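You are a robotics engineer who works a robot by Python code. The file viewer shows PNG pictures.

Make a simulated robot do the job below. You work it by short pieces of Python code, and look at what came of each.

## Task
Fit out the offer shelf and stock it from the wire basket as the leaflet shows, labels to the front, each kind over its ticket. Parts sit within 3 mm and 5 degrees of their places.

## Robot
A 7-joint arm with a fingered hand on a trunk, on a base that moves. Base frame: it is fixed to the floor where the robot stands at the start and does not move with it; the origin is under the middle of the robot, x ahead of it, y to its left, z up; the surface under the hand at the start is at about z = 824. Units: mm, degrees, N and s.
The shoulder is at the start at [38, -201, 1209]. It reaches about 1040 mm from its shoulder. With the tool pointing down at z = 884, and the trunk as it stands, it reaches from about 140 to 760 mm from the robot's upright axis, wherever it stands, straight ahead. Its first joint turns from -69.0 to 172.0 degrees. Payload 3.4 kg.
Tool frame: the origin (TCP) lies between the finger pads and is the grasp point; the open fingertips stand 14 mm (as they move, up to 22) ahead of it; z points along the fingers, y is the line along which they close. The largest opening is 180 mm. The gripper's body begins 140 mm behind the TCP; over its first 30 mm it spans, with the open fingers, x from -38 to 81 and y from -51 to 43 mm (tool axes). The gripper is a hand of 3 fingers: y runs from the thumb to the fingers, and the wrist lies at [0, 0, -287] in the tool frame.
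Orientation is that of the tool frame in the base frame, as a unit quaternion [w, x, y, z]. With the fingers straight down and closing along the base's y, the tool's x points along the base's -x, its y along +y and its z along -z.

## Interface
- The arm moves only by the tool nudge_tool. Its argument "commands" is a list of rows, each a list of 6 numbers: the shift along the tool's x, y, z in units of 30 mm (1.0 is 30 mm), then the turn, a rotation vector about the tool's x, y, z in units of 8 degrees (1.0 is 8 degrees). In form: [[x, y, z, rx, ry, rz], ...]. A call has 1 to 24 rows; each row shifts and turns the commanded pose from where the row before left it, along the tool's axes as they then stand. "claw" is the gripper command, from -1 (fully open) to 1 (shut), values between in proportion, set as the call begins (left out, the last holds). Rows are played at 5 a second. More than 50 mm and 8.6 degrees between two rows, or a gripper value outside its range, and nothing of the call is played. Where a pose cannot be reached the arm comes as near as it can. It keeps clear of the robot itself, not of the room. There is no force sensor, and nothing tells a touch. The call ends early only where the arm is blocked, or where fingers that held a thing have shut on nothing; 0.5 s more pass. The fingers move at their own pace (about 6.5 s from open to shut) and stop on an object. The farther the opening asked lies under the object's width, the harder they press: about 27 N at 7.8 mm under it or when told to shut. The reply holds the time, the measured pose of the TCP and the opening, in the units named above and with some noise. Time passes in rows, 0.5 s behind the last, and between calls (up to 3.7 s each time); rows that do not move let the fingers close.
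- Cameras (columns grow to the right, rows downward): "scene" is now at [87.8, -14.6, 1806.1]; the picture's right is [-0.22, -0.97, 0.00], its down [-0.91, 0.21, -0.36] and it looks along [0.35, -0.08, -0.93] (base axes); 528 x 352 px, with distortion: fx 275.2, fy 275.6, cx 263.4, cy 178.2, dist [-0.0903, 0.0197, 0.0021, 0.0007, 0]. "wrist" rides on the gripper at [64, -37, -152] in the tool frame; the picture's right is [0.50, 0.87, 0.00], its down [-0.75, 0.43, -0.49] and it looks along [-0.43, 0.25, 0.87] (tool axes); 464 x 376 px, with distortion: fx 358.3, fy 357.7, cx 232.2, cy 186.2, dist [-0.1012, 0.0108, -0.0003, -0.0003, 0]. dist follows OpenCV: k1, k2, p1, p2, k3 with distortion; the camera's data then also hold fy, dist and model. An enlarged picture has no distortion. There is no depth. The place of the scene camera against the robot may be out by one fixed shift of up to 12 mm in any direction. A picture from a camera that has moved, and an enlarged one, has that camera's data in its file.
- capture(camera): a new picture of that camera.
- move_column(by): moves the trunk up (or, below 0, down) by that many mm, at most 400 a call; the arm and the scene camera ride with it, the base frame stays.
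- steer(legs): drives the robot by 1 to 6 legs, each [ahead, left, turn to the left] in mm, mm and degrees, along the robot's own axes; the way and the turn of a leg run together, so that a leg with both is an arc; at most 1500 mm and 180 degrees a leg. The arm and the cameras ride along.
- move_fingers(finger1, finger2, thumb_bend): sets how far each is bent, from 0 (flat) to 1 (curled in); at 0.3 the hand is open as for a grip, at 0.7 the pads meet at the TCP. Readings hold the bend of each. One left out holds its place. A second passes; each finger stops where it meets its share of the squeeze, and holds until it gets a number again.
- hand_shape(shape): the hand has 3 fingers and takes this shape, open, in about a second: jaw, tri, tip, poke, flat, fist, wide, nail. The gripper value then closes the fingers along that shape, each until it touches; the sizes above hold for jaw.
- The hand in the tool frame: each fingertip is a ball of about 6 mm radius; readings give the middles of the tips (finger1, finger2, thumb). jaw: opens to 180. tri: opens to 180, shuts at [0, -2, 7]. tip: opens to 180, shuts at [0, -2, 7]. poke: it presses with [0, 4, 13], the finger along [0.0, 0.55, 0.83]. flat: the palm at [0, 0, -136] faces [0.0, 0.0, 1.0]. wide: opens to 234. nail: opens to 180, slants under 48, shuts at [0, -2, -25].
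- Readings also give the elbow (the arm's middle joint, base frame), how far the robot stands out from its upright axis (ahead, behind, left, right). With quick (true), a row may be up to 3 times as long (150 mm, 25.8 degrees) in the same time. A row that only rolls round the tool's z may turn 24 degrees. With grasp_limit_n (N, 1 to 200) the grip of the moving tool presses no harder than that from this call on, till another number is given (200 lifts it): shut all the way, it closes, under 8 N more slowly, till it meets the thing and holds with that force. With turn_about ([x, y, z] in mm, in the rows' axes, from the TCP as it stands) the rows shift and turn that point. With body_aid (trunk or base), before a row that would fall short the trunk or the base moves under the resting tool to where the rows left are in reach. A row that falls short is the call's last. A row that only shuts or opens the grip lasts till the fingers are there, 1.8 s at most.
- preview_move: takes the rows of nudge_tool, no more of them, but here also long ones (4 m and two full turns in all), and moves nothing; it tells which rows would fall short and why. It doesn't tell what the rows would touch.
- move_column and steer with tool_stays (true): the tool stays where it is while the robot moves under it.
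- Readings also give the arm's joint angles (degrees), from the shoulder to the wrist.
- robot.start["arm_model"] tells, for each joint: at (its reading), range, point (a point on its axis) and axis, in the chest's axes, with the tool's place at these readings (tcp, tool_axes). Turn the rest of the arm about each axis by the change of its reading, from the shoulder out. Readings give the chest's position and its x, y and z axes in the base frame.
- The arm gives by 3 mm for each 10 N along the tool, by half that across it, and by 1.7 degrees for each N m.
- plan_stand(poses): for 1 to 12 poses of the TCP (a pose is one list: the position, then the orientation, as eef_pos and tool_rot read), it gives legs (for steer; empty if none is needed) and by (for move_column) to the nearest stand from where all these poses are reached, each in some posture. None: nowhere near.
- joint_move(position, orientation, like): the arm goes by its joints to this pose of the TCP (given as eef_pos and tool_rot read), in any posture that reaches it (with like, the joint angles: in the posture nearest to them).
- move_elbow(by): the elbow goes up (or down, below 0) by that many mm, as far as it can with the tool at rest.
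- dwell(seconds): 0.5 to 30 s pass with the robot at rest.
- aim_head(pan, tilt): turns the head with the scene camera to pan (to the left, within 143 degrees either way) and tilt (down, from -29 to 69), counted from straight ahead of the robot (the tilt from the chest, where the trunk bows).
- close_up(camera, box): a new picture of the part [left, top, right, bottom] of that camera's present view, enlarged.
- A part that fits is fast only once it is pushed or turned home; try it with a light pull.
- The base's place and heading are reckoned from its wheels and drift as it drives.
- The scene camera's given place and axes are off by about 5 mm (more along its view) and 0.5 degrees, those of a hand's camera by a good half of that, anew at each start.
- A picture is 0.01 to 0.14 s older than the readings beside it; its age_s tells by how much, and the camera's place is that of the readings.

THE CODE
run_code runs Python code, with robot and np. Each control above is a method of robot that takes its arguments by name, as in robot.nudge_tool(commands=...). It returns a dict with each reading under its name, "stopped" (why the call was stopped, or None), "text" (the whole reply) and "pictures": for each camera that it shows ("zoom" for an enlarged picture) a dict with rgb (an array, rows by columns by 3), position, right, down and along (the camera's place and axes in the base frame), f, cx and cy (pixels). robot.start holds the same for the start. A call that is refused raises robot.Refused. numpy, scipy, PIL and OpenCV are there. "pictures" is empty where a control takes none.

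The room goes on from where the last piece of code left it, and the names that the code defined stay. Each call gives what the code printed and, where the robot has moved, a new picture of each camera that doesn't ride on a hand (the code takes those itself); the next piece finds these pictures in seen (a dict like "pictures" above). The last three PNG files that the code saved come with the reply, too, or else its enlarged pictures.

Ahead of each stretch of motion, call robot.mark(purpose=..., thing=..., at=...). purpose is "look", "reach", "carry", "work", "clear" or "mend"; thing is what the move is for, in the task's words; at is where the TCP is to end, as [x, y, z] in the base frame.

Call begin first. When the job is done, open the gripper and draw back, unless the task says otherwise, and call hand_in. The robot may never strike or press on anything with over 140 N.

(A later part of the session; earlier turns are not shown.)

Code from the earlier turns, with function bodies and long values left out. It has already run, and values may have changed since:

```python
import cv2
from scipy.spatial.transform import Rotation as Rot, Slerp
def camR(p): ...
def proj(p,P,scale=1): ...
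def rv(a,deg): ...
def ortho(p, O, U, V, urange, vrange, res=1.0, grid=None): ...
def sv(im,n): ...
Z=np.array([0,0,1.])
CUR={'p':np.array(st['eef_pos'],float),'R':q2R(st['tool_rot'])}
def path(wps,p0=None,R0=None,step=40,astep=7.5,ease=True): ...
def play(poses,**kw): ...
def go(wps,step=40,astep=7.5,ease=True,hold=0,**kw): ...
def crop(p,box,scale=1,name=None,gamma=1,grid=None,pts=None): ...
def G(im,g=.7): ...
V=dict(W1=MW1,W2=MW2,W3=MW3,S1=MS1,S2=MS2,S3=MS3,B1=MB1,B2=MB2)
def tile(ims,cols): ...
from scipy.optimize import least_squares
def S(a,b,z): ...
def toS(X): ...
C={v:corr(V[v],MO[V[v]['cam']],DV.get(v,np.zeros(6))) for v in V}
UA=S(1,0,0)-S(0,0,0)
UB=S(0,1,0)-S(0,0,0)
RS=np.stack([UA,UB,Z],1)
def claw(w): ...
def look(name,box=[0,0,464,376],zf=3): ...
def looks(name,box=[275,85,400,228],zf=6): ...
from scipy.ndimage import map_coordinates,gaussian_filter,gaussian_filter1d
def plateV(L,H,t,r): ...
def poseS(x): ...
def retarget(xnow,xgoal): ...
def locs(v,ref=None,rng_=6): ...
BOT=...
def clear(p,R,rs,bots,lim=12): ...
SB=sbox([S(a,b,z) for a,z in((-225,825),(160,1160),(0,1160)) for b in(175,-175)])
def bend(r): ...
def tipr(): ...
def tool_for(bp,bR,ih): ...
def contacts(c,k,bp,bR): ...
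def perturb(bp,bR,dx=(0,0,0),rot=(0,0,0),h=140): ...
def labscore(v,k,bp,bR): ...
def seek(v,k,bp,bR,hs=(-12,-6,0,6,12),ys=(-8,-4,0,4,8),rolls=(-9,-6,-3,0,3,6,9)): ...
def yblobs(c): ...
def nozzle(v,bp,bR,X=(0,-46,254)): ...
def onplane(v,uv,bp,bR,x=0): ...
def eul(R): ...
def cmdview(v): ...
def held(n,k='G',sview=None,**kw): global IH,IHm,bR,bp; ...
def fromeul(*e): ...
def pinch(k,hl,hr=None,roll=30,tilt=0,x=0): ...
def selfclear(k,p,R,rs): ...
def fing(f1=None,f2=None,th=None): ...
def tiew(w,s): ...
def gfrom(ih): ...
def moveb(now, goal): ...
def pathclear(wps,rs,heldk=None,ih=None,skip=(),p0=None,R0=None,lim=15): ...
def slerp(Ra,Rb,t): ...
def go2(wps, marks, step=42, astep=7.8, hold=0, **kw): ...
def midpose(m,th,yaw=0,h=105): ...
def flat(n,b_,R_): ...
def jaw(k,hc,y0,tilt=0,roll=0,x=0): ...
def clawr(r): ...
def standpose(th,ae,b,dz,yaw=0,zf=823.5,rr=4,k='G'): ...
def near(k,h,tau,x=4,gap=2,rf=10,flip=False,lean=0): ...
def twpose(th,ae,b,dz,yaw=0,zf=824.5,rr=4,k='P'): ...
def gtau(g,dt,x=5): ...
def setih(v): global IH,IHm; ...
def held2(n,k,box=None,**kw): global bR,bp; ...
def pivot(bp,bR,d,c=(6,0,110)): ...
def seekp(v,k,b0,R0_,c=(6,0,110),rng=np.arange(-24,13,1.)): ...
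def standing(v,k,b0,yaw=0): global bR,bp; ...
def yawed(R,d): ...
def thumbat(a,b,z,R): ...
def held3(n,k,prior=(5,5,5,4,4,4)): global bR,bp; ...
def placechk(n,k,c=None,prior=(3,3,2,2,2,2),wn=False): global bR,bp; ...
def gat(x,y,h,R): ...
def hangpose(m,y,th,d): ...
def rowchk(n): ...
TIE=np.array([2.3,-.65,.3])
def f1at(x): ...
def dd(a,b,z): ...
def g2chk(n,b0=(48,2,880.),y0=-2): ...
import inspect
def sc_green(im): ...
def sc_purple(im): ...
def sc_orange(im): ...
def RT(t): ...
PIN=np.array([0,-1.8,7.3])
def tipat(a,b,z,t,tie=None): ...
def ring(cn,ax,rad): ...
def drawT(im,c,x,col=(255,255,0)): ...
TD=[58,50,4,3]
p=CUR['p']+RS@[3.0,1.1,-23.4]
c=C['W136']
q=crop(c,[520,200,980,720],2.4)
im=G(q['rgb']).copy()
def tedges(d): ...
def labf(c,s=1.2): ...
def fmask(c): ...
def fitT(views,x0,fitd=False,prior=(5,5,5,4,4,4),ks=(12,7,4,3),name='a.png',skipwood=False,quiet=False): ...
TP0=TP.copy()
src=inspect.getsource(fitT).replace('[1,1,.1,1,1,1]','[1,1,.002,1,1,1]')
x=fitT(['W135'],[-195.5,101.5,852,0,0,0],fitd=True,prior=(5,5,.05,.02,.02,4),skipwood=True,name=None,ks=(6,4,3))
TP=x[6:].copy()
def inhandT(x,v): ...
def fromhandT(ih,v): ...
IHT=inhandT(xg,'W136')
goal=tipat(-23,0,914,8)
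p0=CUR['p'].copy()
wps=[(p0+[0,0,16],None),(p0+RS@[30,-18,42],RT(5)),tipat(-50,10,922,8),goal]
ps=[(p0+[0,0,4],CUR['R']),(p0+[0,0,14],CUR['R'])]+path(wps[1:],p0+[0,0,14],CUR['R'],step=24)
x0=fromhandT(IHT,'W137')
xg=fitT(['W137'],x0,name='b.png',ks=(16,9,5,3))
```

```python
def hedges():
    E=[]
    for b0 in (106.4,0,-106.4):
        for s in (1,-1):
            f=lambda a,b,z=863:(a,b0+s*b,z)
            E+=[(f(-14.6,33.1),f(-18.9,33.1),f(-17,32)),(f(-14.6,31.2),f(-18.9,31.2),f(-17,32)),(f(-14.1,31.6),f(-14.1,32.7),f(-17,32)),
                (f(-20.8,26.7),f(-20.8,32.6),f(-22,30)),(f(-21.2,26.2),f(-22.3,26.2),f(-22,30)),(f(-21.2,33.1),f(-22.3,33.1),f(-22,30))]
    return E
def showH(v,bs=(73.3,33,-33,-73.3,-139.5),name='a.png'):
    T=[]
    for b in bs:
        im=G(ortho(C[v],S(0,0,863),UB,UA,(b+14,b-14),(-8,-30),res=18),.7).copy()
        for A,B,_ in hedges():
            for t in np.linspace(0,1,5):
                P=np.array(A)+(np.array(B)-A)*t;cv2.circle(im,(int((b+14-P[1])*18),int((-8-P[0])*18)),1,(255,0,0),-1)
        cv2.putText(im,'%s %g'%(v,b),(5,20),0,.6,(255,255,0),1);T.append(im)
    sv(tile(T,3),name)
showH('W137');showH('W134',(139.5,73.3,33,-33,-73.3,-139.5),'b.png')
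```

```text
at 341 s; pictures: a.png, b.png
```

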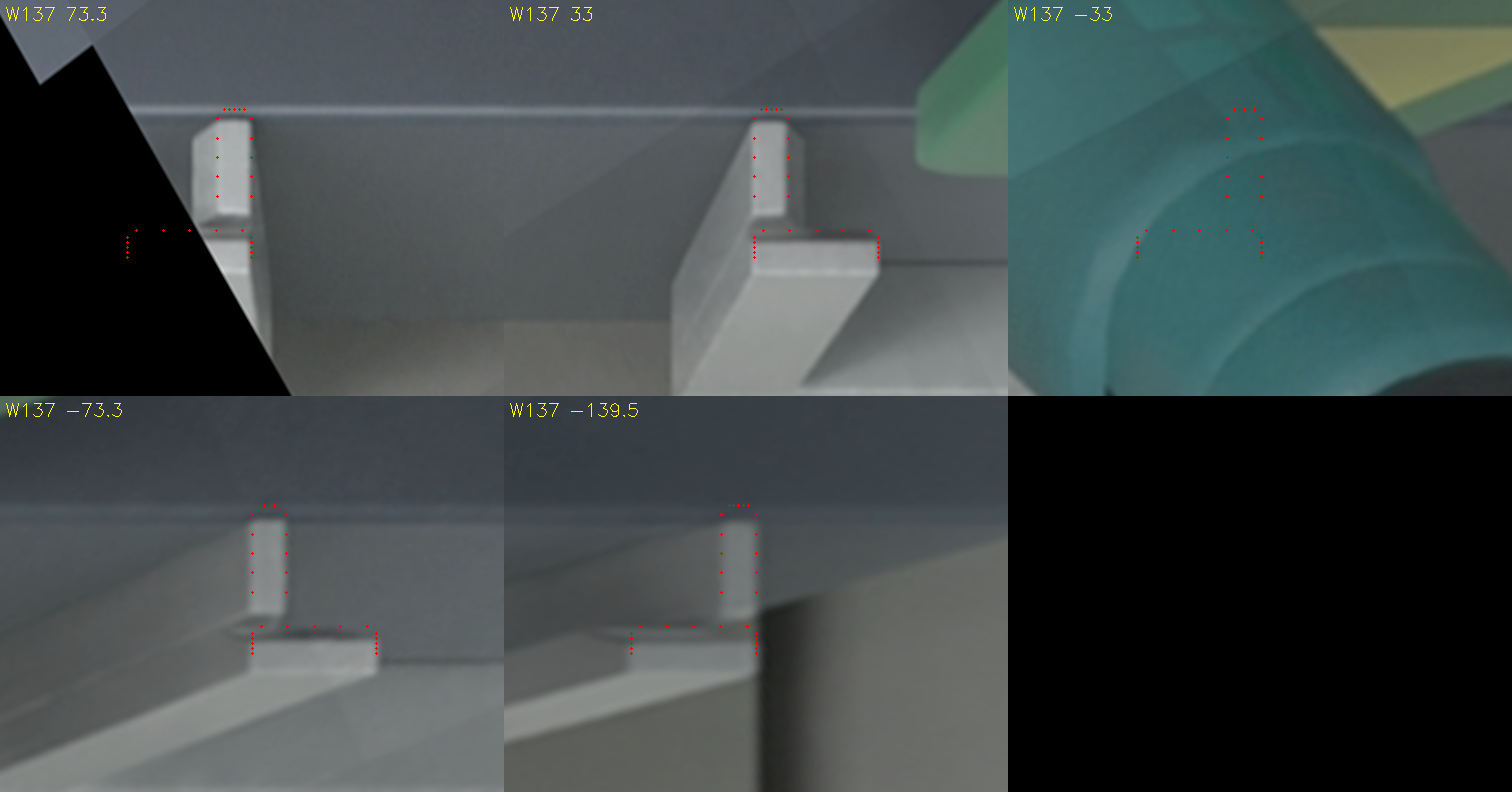

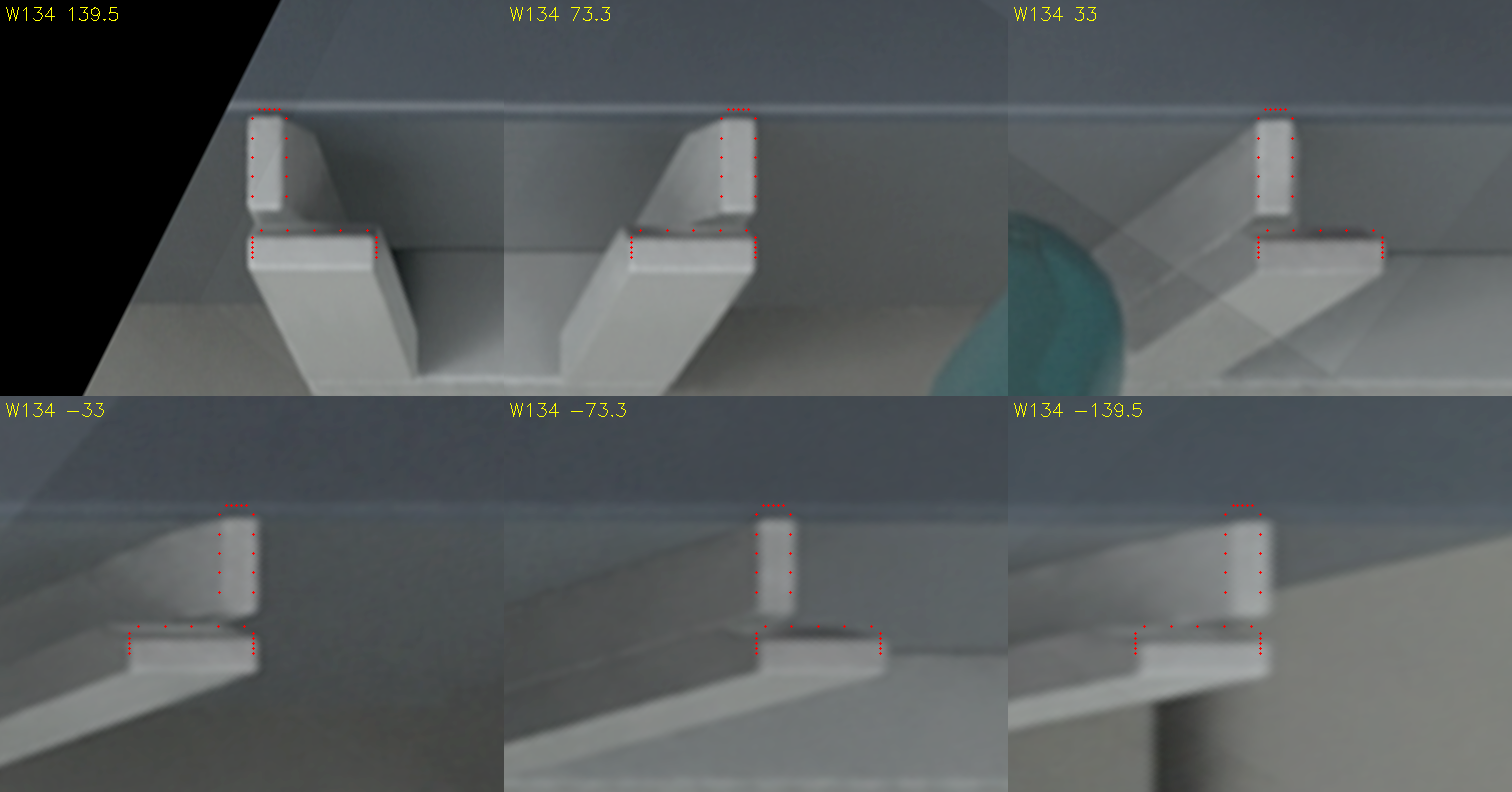

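```python
def botT(x): p,R=poseS(x);return toS(p+R@[0,0,-TP[1]])
def movT(x,bot,dpitch=0,fix=1.0):
    # tool pose that puts the ticket's bottom centre at bot, roll and yaw levelled
    y=np.array(x,float);y[3]*=1-fix;y[5]*=1-fix;y[4]+=dpitch;y[:3]+=np.array(bot)-botT(y);return retarget(x,y)
def chk(n,bs,pic=True):
    global xg,IHT
    w='W%d'%n;s='S%d'%n
    look(w);looks(s,SB);locs(s);tiew(w,s)
    x0=fromhandT(IHT,w);print('pred',x0)
    xg=fitT([w],x0,name='b.png',ks=(14,8,5,3),prior=(3,3,2,3,4,3));IHT=inhandT(xg,w);print('bottom',botT(xg),'eef-cmd',RS.T@(V[w]['eef']-CUR['p']))
    showH(w,bs)
IHT=inhandT(xg,'W137');print(botT(xg))
tg=movT(xg,(-18.1,0,865),fix=.7)
go([tg],step=4,ease=False)
chk(138,(33,-73.3,-139.5))
```

```text
[-18.72  -2.37 873.42]
t 342.0 pos [453.4, -351.8, 914.7] err [ 0.58 -0.02  1.92] aerr [-0.04 -0.35 -0.09] w 3.8 stop None
   q [94.6, 68.6, -99.2, 92.0, 87.7, -75.2, 20.4] tips [[4.6, 4.3, 5.8], [-4.2, 3.4, 6.1], [0.3, -7.1, 7.3]] elbow [44.5, -312.1, 1242.3] chest [-23.4, 255.9, 1242.3]
loc S138 11 shift px [-0.39  2.81] res 0.1251406230061889
  tie [ 2.14 -0.88  0.29]
pred [-19.89   1.14 890.75  -0.05  -6.78   0.02]
ticket [-19.91   1.16 890.83  -0.08  -6.81   0.04]  n 145 med 0.21
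bottom [-17.01   1.13 866.59] eef-cmd [0.16 0.01 1.53]
at 342 s; pictures: scene, b.png, a.png
```

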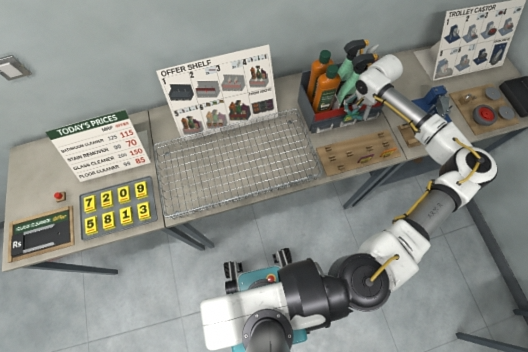

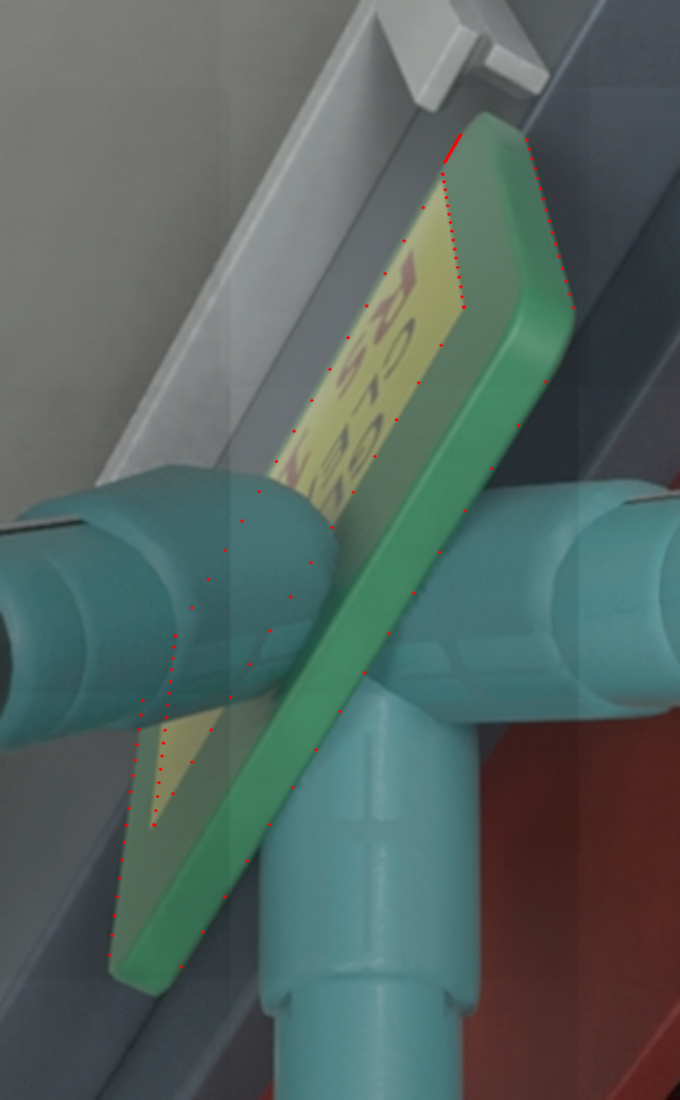

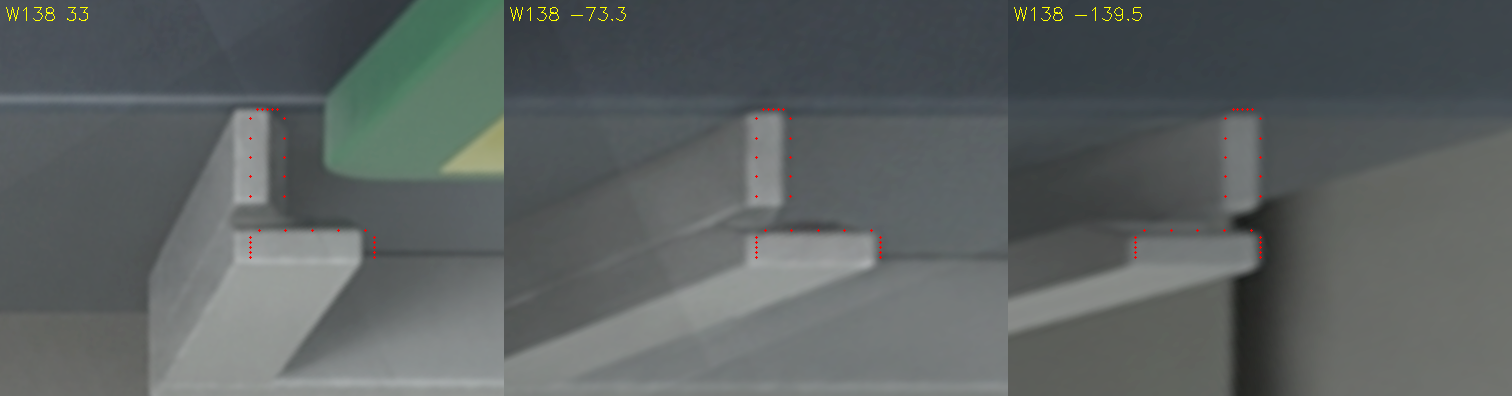

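```python
def tiprel(base,da,db,dz,dt):
    p,R=base;pt=p+R@PIN;R2=rv(UB,-dt)@R;return pt+RS@[da,db,dz]-R2@PIN,R2
B0=(CUR['p'].copy(),CUR['R'].copy())
play([tiprel(B0,-.2,-.2,-3,0),tiprel(B0,-.2,-.3,-6,0),tiprel(B0,.3,-.3,-10,0),tiprel(B0,1.0,-.3,-15,0)])
chk(139,(33,-73.3,-139.5))
```

```text
t 343.7 pos [454.2, -351.1, 897.8] err [0.44 1.13 0.02] aerr [-0.04 -0.35 -0.09] w 4.0 stop None
   q [93.1, 68.4, -99.4, 91.7, 87.2, -73.5, 20.4] tips [[4.6, 4.3, 5.8], [-4.2, 3.4, 6.1], [0.3, -7.1, 7.3]] elbow [45.5, -312.3, 1238.3] chest [-23.5, 256.0, 1242.3]
loc S139 11 shift px [-0.41  2.73] res 0.11860313826014135
  tie [ 2.07 -0.88  0.24]
pred [-19.24   1.8  875.02  -0.1   -6.8    0.07]
ticket [-19.1    1.93 875.21   0.3   -7.69   0.05]  n 145 med 0.24
bottom [-15.83   2.06 851.02] eef-cmd [-0.1   0.95  0.77]
at 344 s; pictures: scene, b.png, a.png
```

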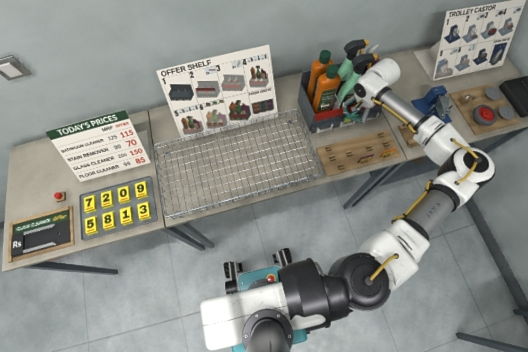

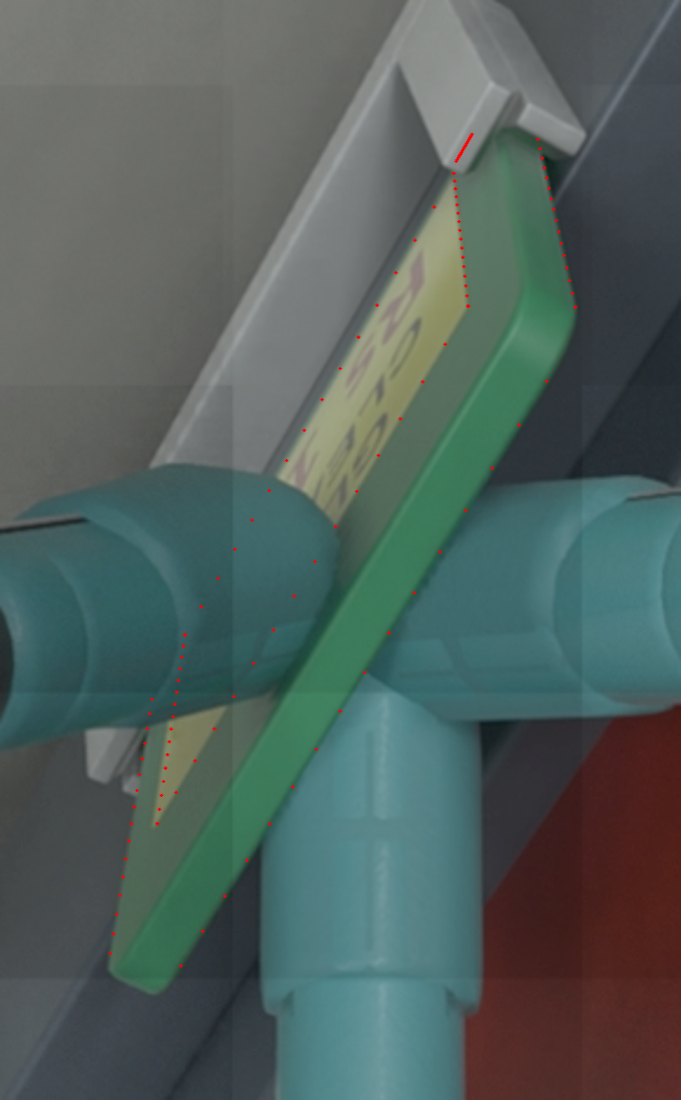

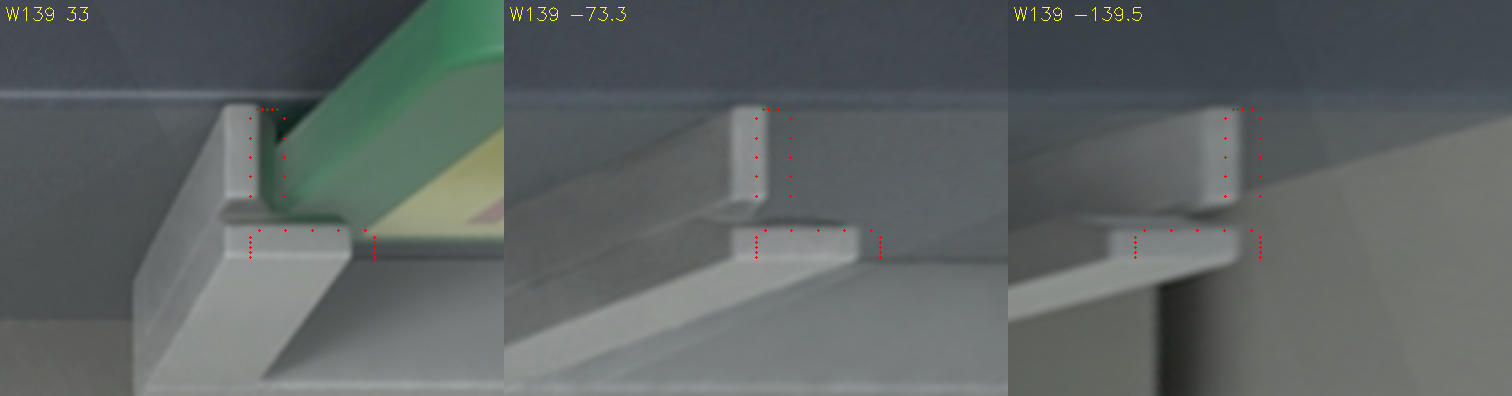

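```python
B1=(CUR['p'].copy(),CUR['R'].copy())
ps=[tiprel(B1,1.7,-.4,-4,.5),tiprel(B1,3.0,-.5,-9,1.5),tiprel(B1,3.8,-.5,-14,2.5),tiprel(B1,4.1,-.5,-17.5,3),tiprel(B1,4.1,-.5,-19.5,3)]
print(clear(toS(ps[-2][0])+TIE,RS.T@ps[-2][1],(7,7,7),BOT,20))
play(ps)
chk(140,(33,-73.3,-139.5))
sv(C['S140']['rgb'],'c.png')
```

```text
[(2.0, 'rail', 5), (2.1, 'holders', 200), (3.6, 'deck', 102), (5.1, 'ledge', 100), (5.3, 'divL', 10), (5.7, 'divR', 110), (18.8, 'G2', 105)]
t 345.1 pos [456.3, -352.0, 881.5] err [-1.05  1.28  3.19] aerr [-0.63 -0.08  0.06] w 4.1 stop None
   q [90.8, 69.5, -99.6, 93.2, 84.4, -68.8, 21.6] tips [[4.6, 4.3, 5.8], [-3.7, 4.9, 5.9], [0.2, -7.2, 6.2]] elbow [35.7, -312.9, 1228.7] chest [-25.5, 257.1, 1239.7]
loc S140 10 shift px [-0.62  2.76] res 0.1423824413822672
  tie [ 2.06 -0.95  0.3 ]
pred [-16.38   1.03 859.27  -0.22 -10.51   0.18]
ticket [-15.88  -1.41 859.08  -6.99 -16.25  -1.07]  n 126 med 0.58
bottom [ -9.15  -4.51 835.82] eef-cmd [-2.24  0.83  4.12]
at 345 s; pictures: scene, b.png, a.png, c.png
```

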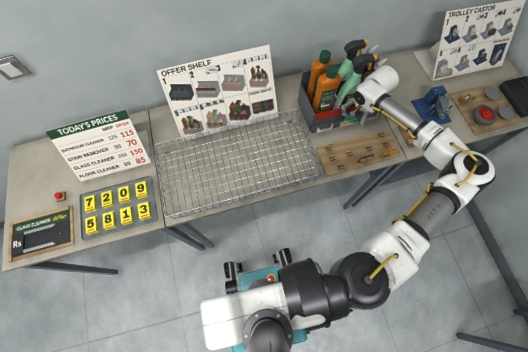

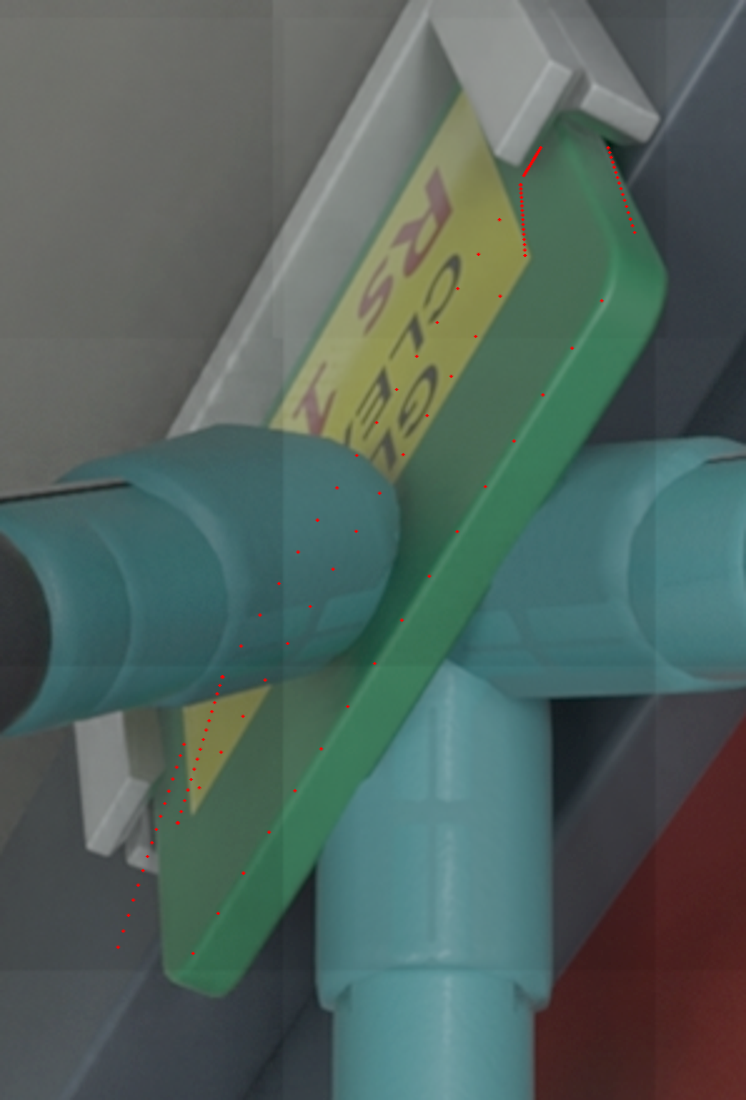

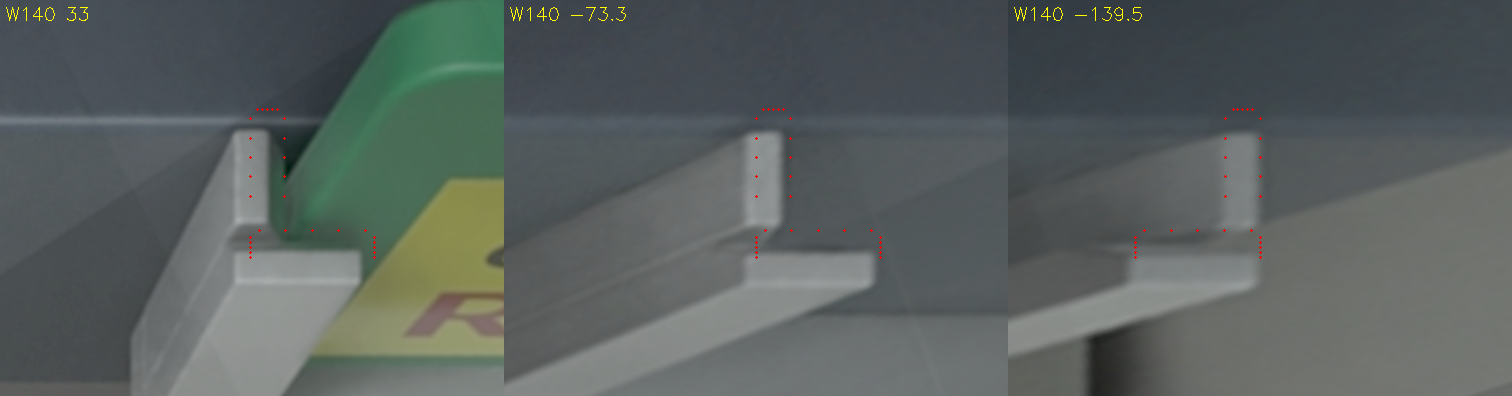

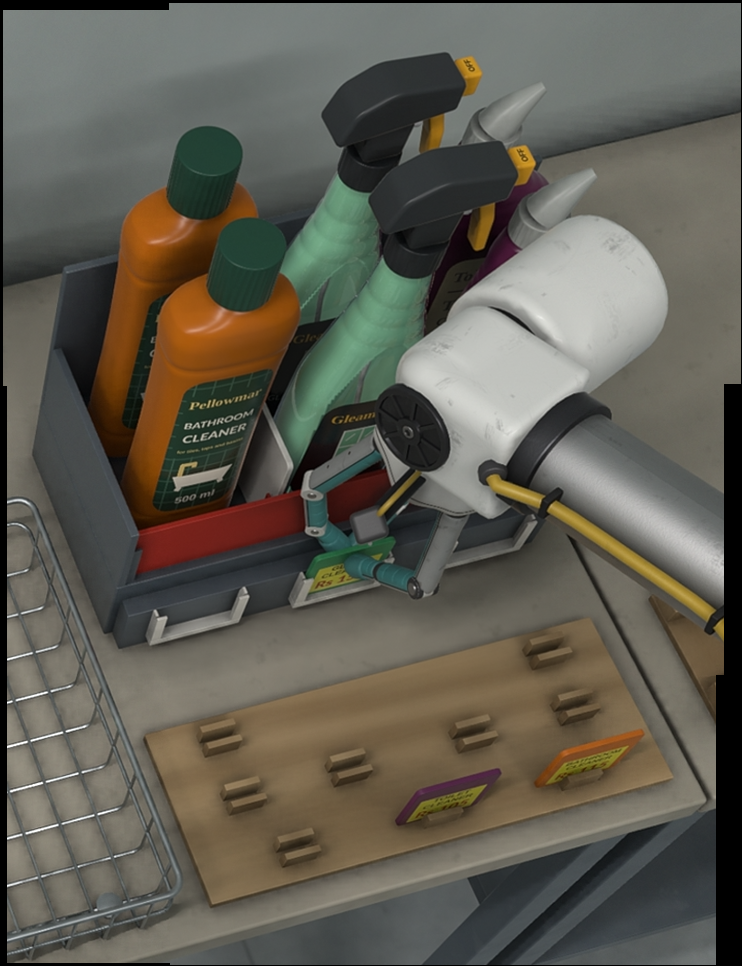

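```python
xg=fitT(['W140'],[-18,1,859,0,-1.5,0],name='b.png',ks=(14,8,5,3),prior=(3,3,2,3,4,3));print(botT(xg))
p,R=poseS(xg);print('in hand now',inhandT(xg,'W140')[0],'before',IHT[0])
xs=fitT(['S140'],[-16.7,0,858,0,-1,0],name=None,ks=(9,6,6),prior=(.4,3,3,1,.5,.3));print(botT(xs))
T=[G(ortho(C[v],S(a,0,0),UB,Z,(40,-40),(890,822),res=9,grid=5)) for v,a in (('S140',-18.7),('W140',-19.9))]
sv(tile(T,2),'a.png');sv(G(C['W140']['rgb']),'c.png')
```

```text
ticket [-18.73   1.21 861.11  -0.71  -3.01  -0.32]  n 127 med 0.26
[-17.45   0.9  836.73]
in hand now [ -7.79 -21.9  186.93] before [ -7.03 -20.13 190.87]
ticket [-16.56  -1.38 859.31  -4.21  -3.07  -1.13]  n 135 med 0.30
[-15.29  -3.2  835.  ]
at 345 s; pictures: b.png, a.png, c.png
```

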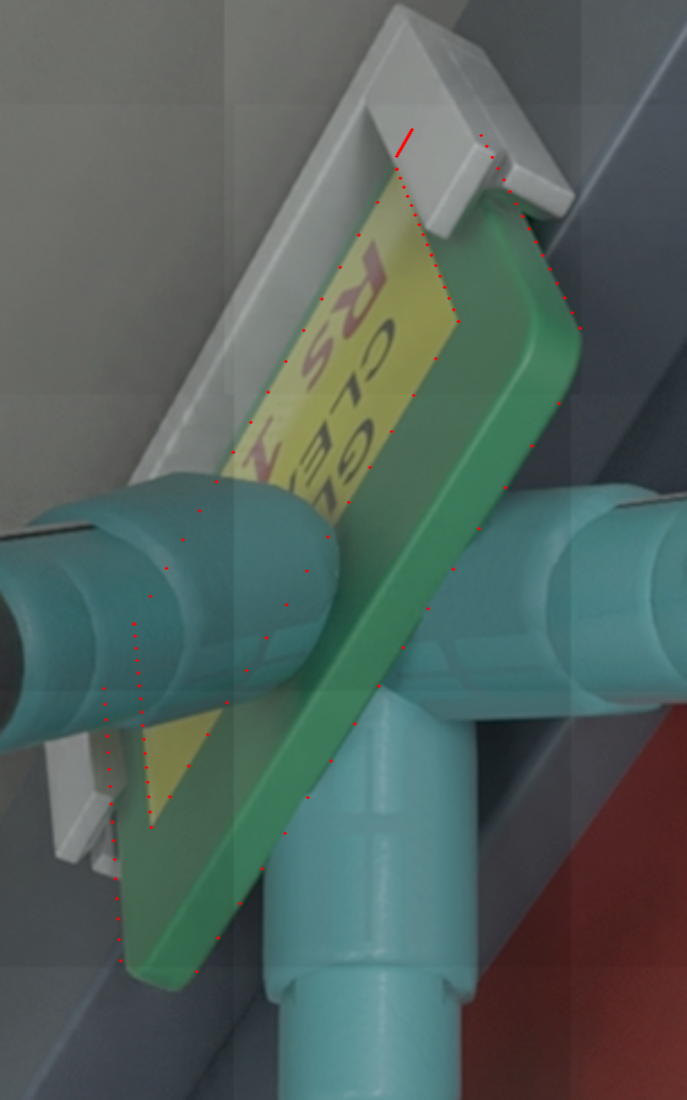

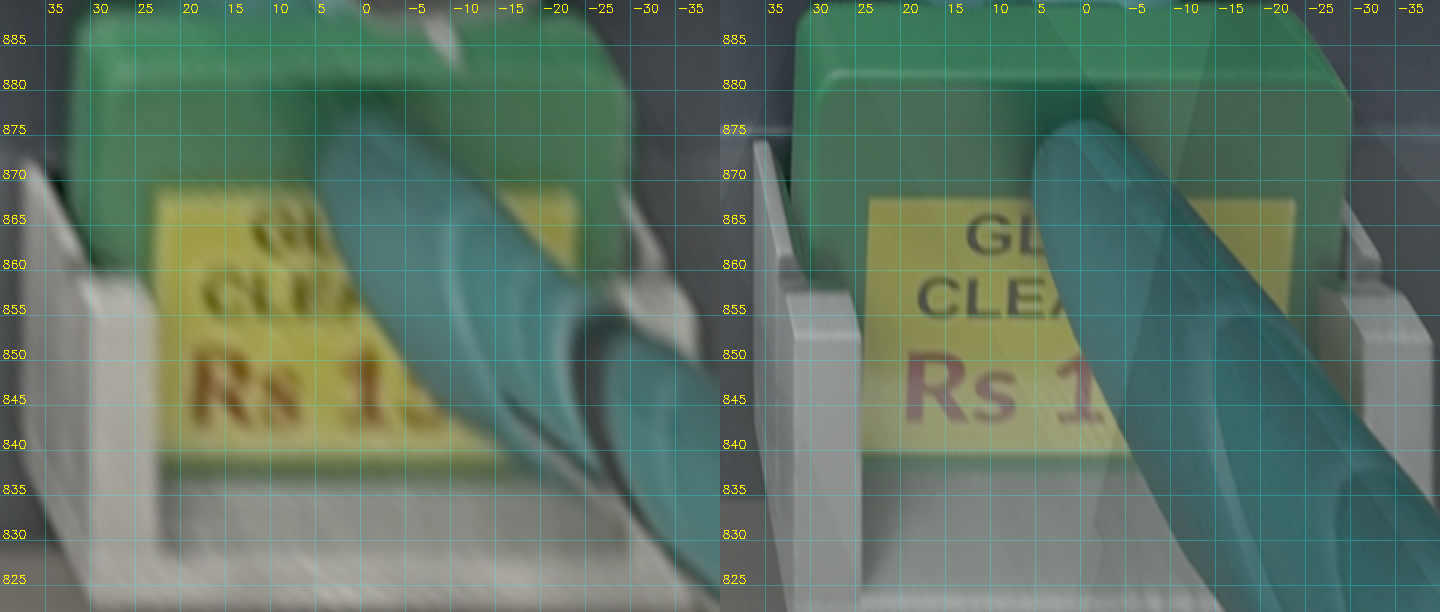

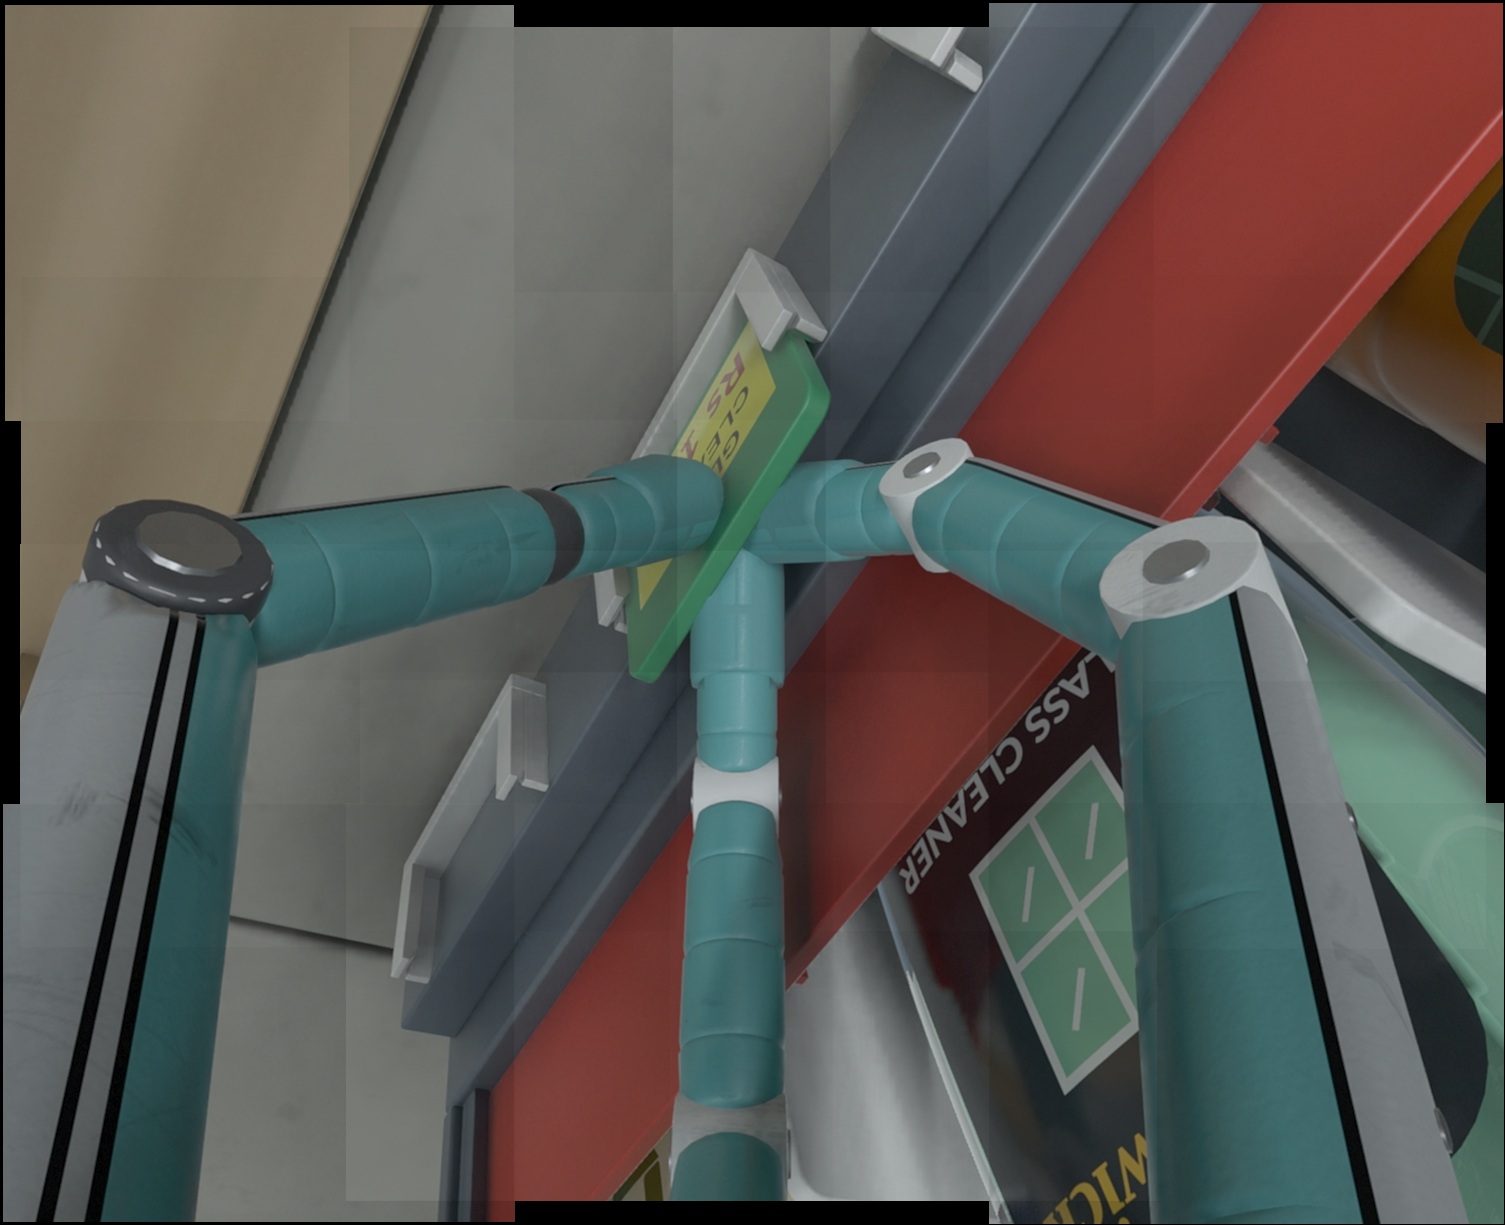

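```python
B2=(CUR['p'].copy(),CUR['R'].copy())
up=tiprel(B2,-.5,0,20,5)
robot.mark(purpose='clear',thing='green ticket (glass cleaner)',at=[float(x) for x in up[0]])
play([tiprel(B2,0,0,2,2.5),tiprel(B2,0,0,3,5)],claw=claw(20))
print(tipr())
assert tipr().min()>13
look('W141');C['W141']=C['W141'];sv(G(C['W141']['rgb']),'c.png')
play([tiprel(B2,0,0,9,5),up])
pre=tipat(-197.0,1.5,892,5)
robot.mark(purpose='reach',thing='purple ticket (toilet cleaner)',at=[float(x) for x in tipat(-196,1.5,869,5)[0]])
wps=[tiprel(B2,-25,0,28,4),tipat(-170,1.5,903,6),pre]
pathclear(wps,(16,16,16),lim=15)
go(wps,step=28)
look('W142');looks('S142',SB);locs('S142');tiew('W142','S142')
xp=fitT(['W142'],[-195.5,1,852,0,0,0],prior=(5,5,.05,.02,.02,4),skipwood=True,name='b.png',ks=(14,8,4,3));print(toS(V['W142']['eef']),toS(CUR['p']))
sv(C['S142']['rgb'],'a.png')
```

```text
t 346.4 pos [456.9, -352.3, 881.4] err [0.2  0.88 0.09] aerr [-0.27 -0.18  0.11] w 19.1 stop None
   q [89.4, 73.4, -99.4, 98.2, 80.6, -63.2, 24.0] tips [[14.4, 8.5, 6.6], [-14.6, 9.0, 8.4], [-0.1, -17.3, 8.3]] elbow [12.3, -317.7, 1226.7] chest [-24.6, 255.5, 1239.7]
[16.72 17.14 17.3 ]
t 347.4 pos [456.4, -353.1, 897.4] err [ 0.19  0.   -0.91] aerr [-0.27 -0.18  0.11] w 18.9 stop None
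   q [90.6, 73.8, -98.2, 98.8, 81.3, -65.3, 23.7] tips [[14.4, 8.5, 6.6], [-13.9, 7.9, 8.4], [-0.1, -17.3, 8.3]] elbow [8.9, -319.9, 1229.0] chest [-24.4, 255.5, 1239.7]
16 steps {'tickets': (6.6, 0, 15)}
t 349.6 pos [281.6, -326.2, 899.8] err [ 1.12 -0.05  0.67] aerr [-0.13 -0.19  0.11] w 18.9 stop None
   q [88.5, 92.0, -95.0, 120.0, 83.0, -77.8, 25.3] tips [[14.4, 8.5, 6.6], [-13.9, 7.9, 8.4], [-0.1, -17.3, 8.3]] elbow [-110.3, -317.3, 1236.1] chest [-25.7, 255.2, 1240.6]
loc S142 11 shift px [-0.41  2.92] res 0.10580536073879898
  tie [ 2.3  -1.6  -0.18]
ticket [-194.58    1.3   851.99    0.      0.      0.12]  n 178 med 0.27
[-197.68    2.74  899.75] [-198.14    2.15  899.13]
at 350 s; pictures: scene, c.png, b.png, a.png
```

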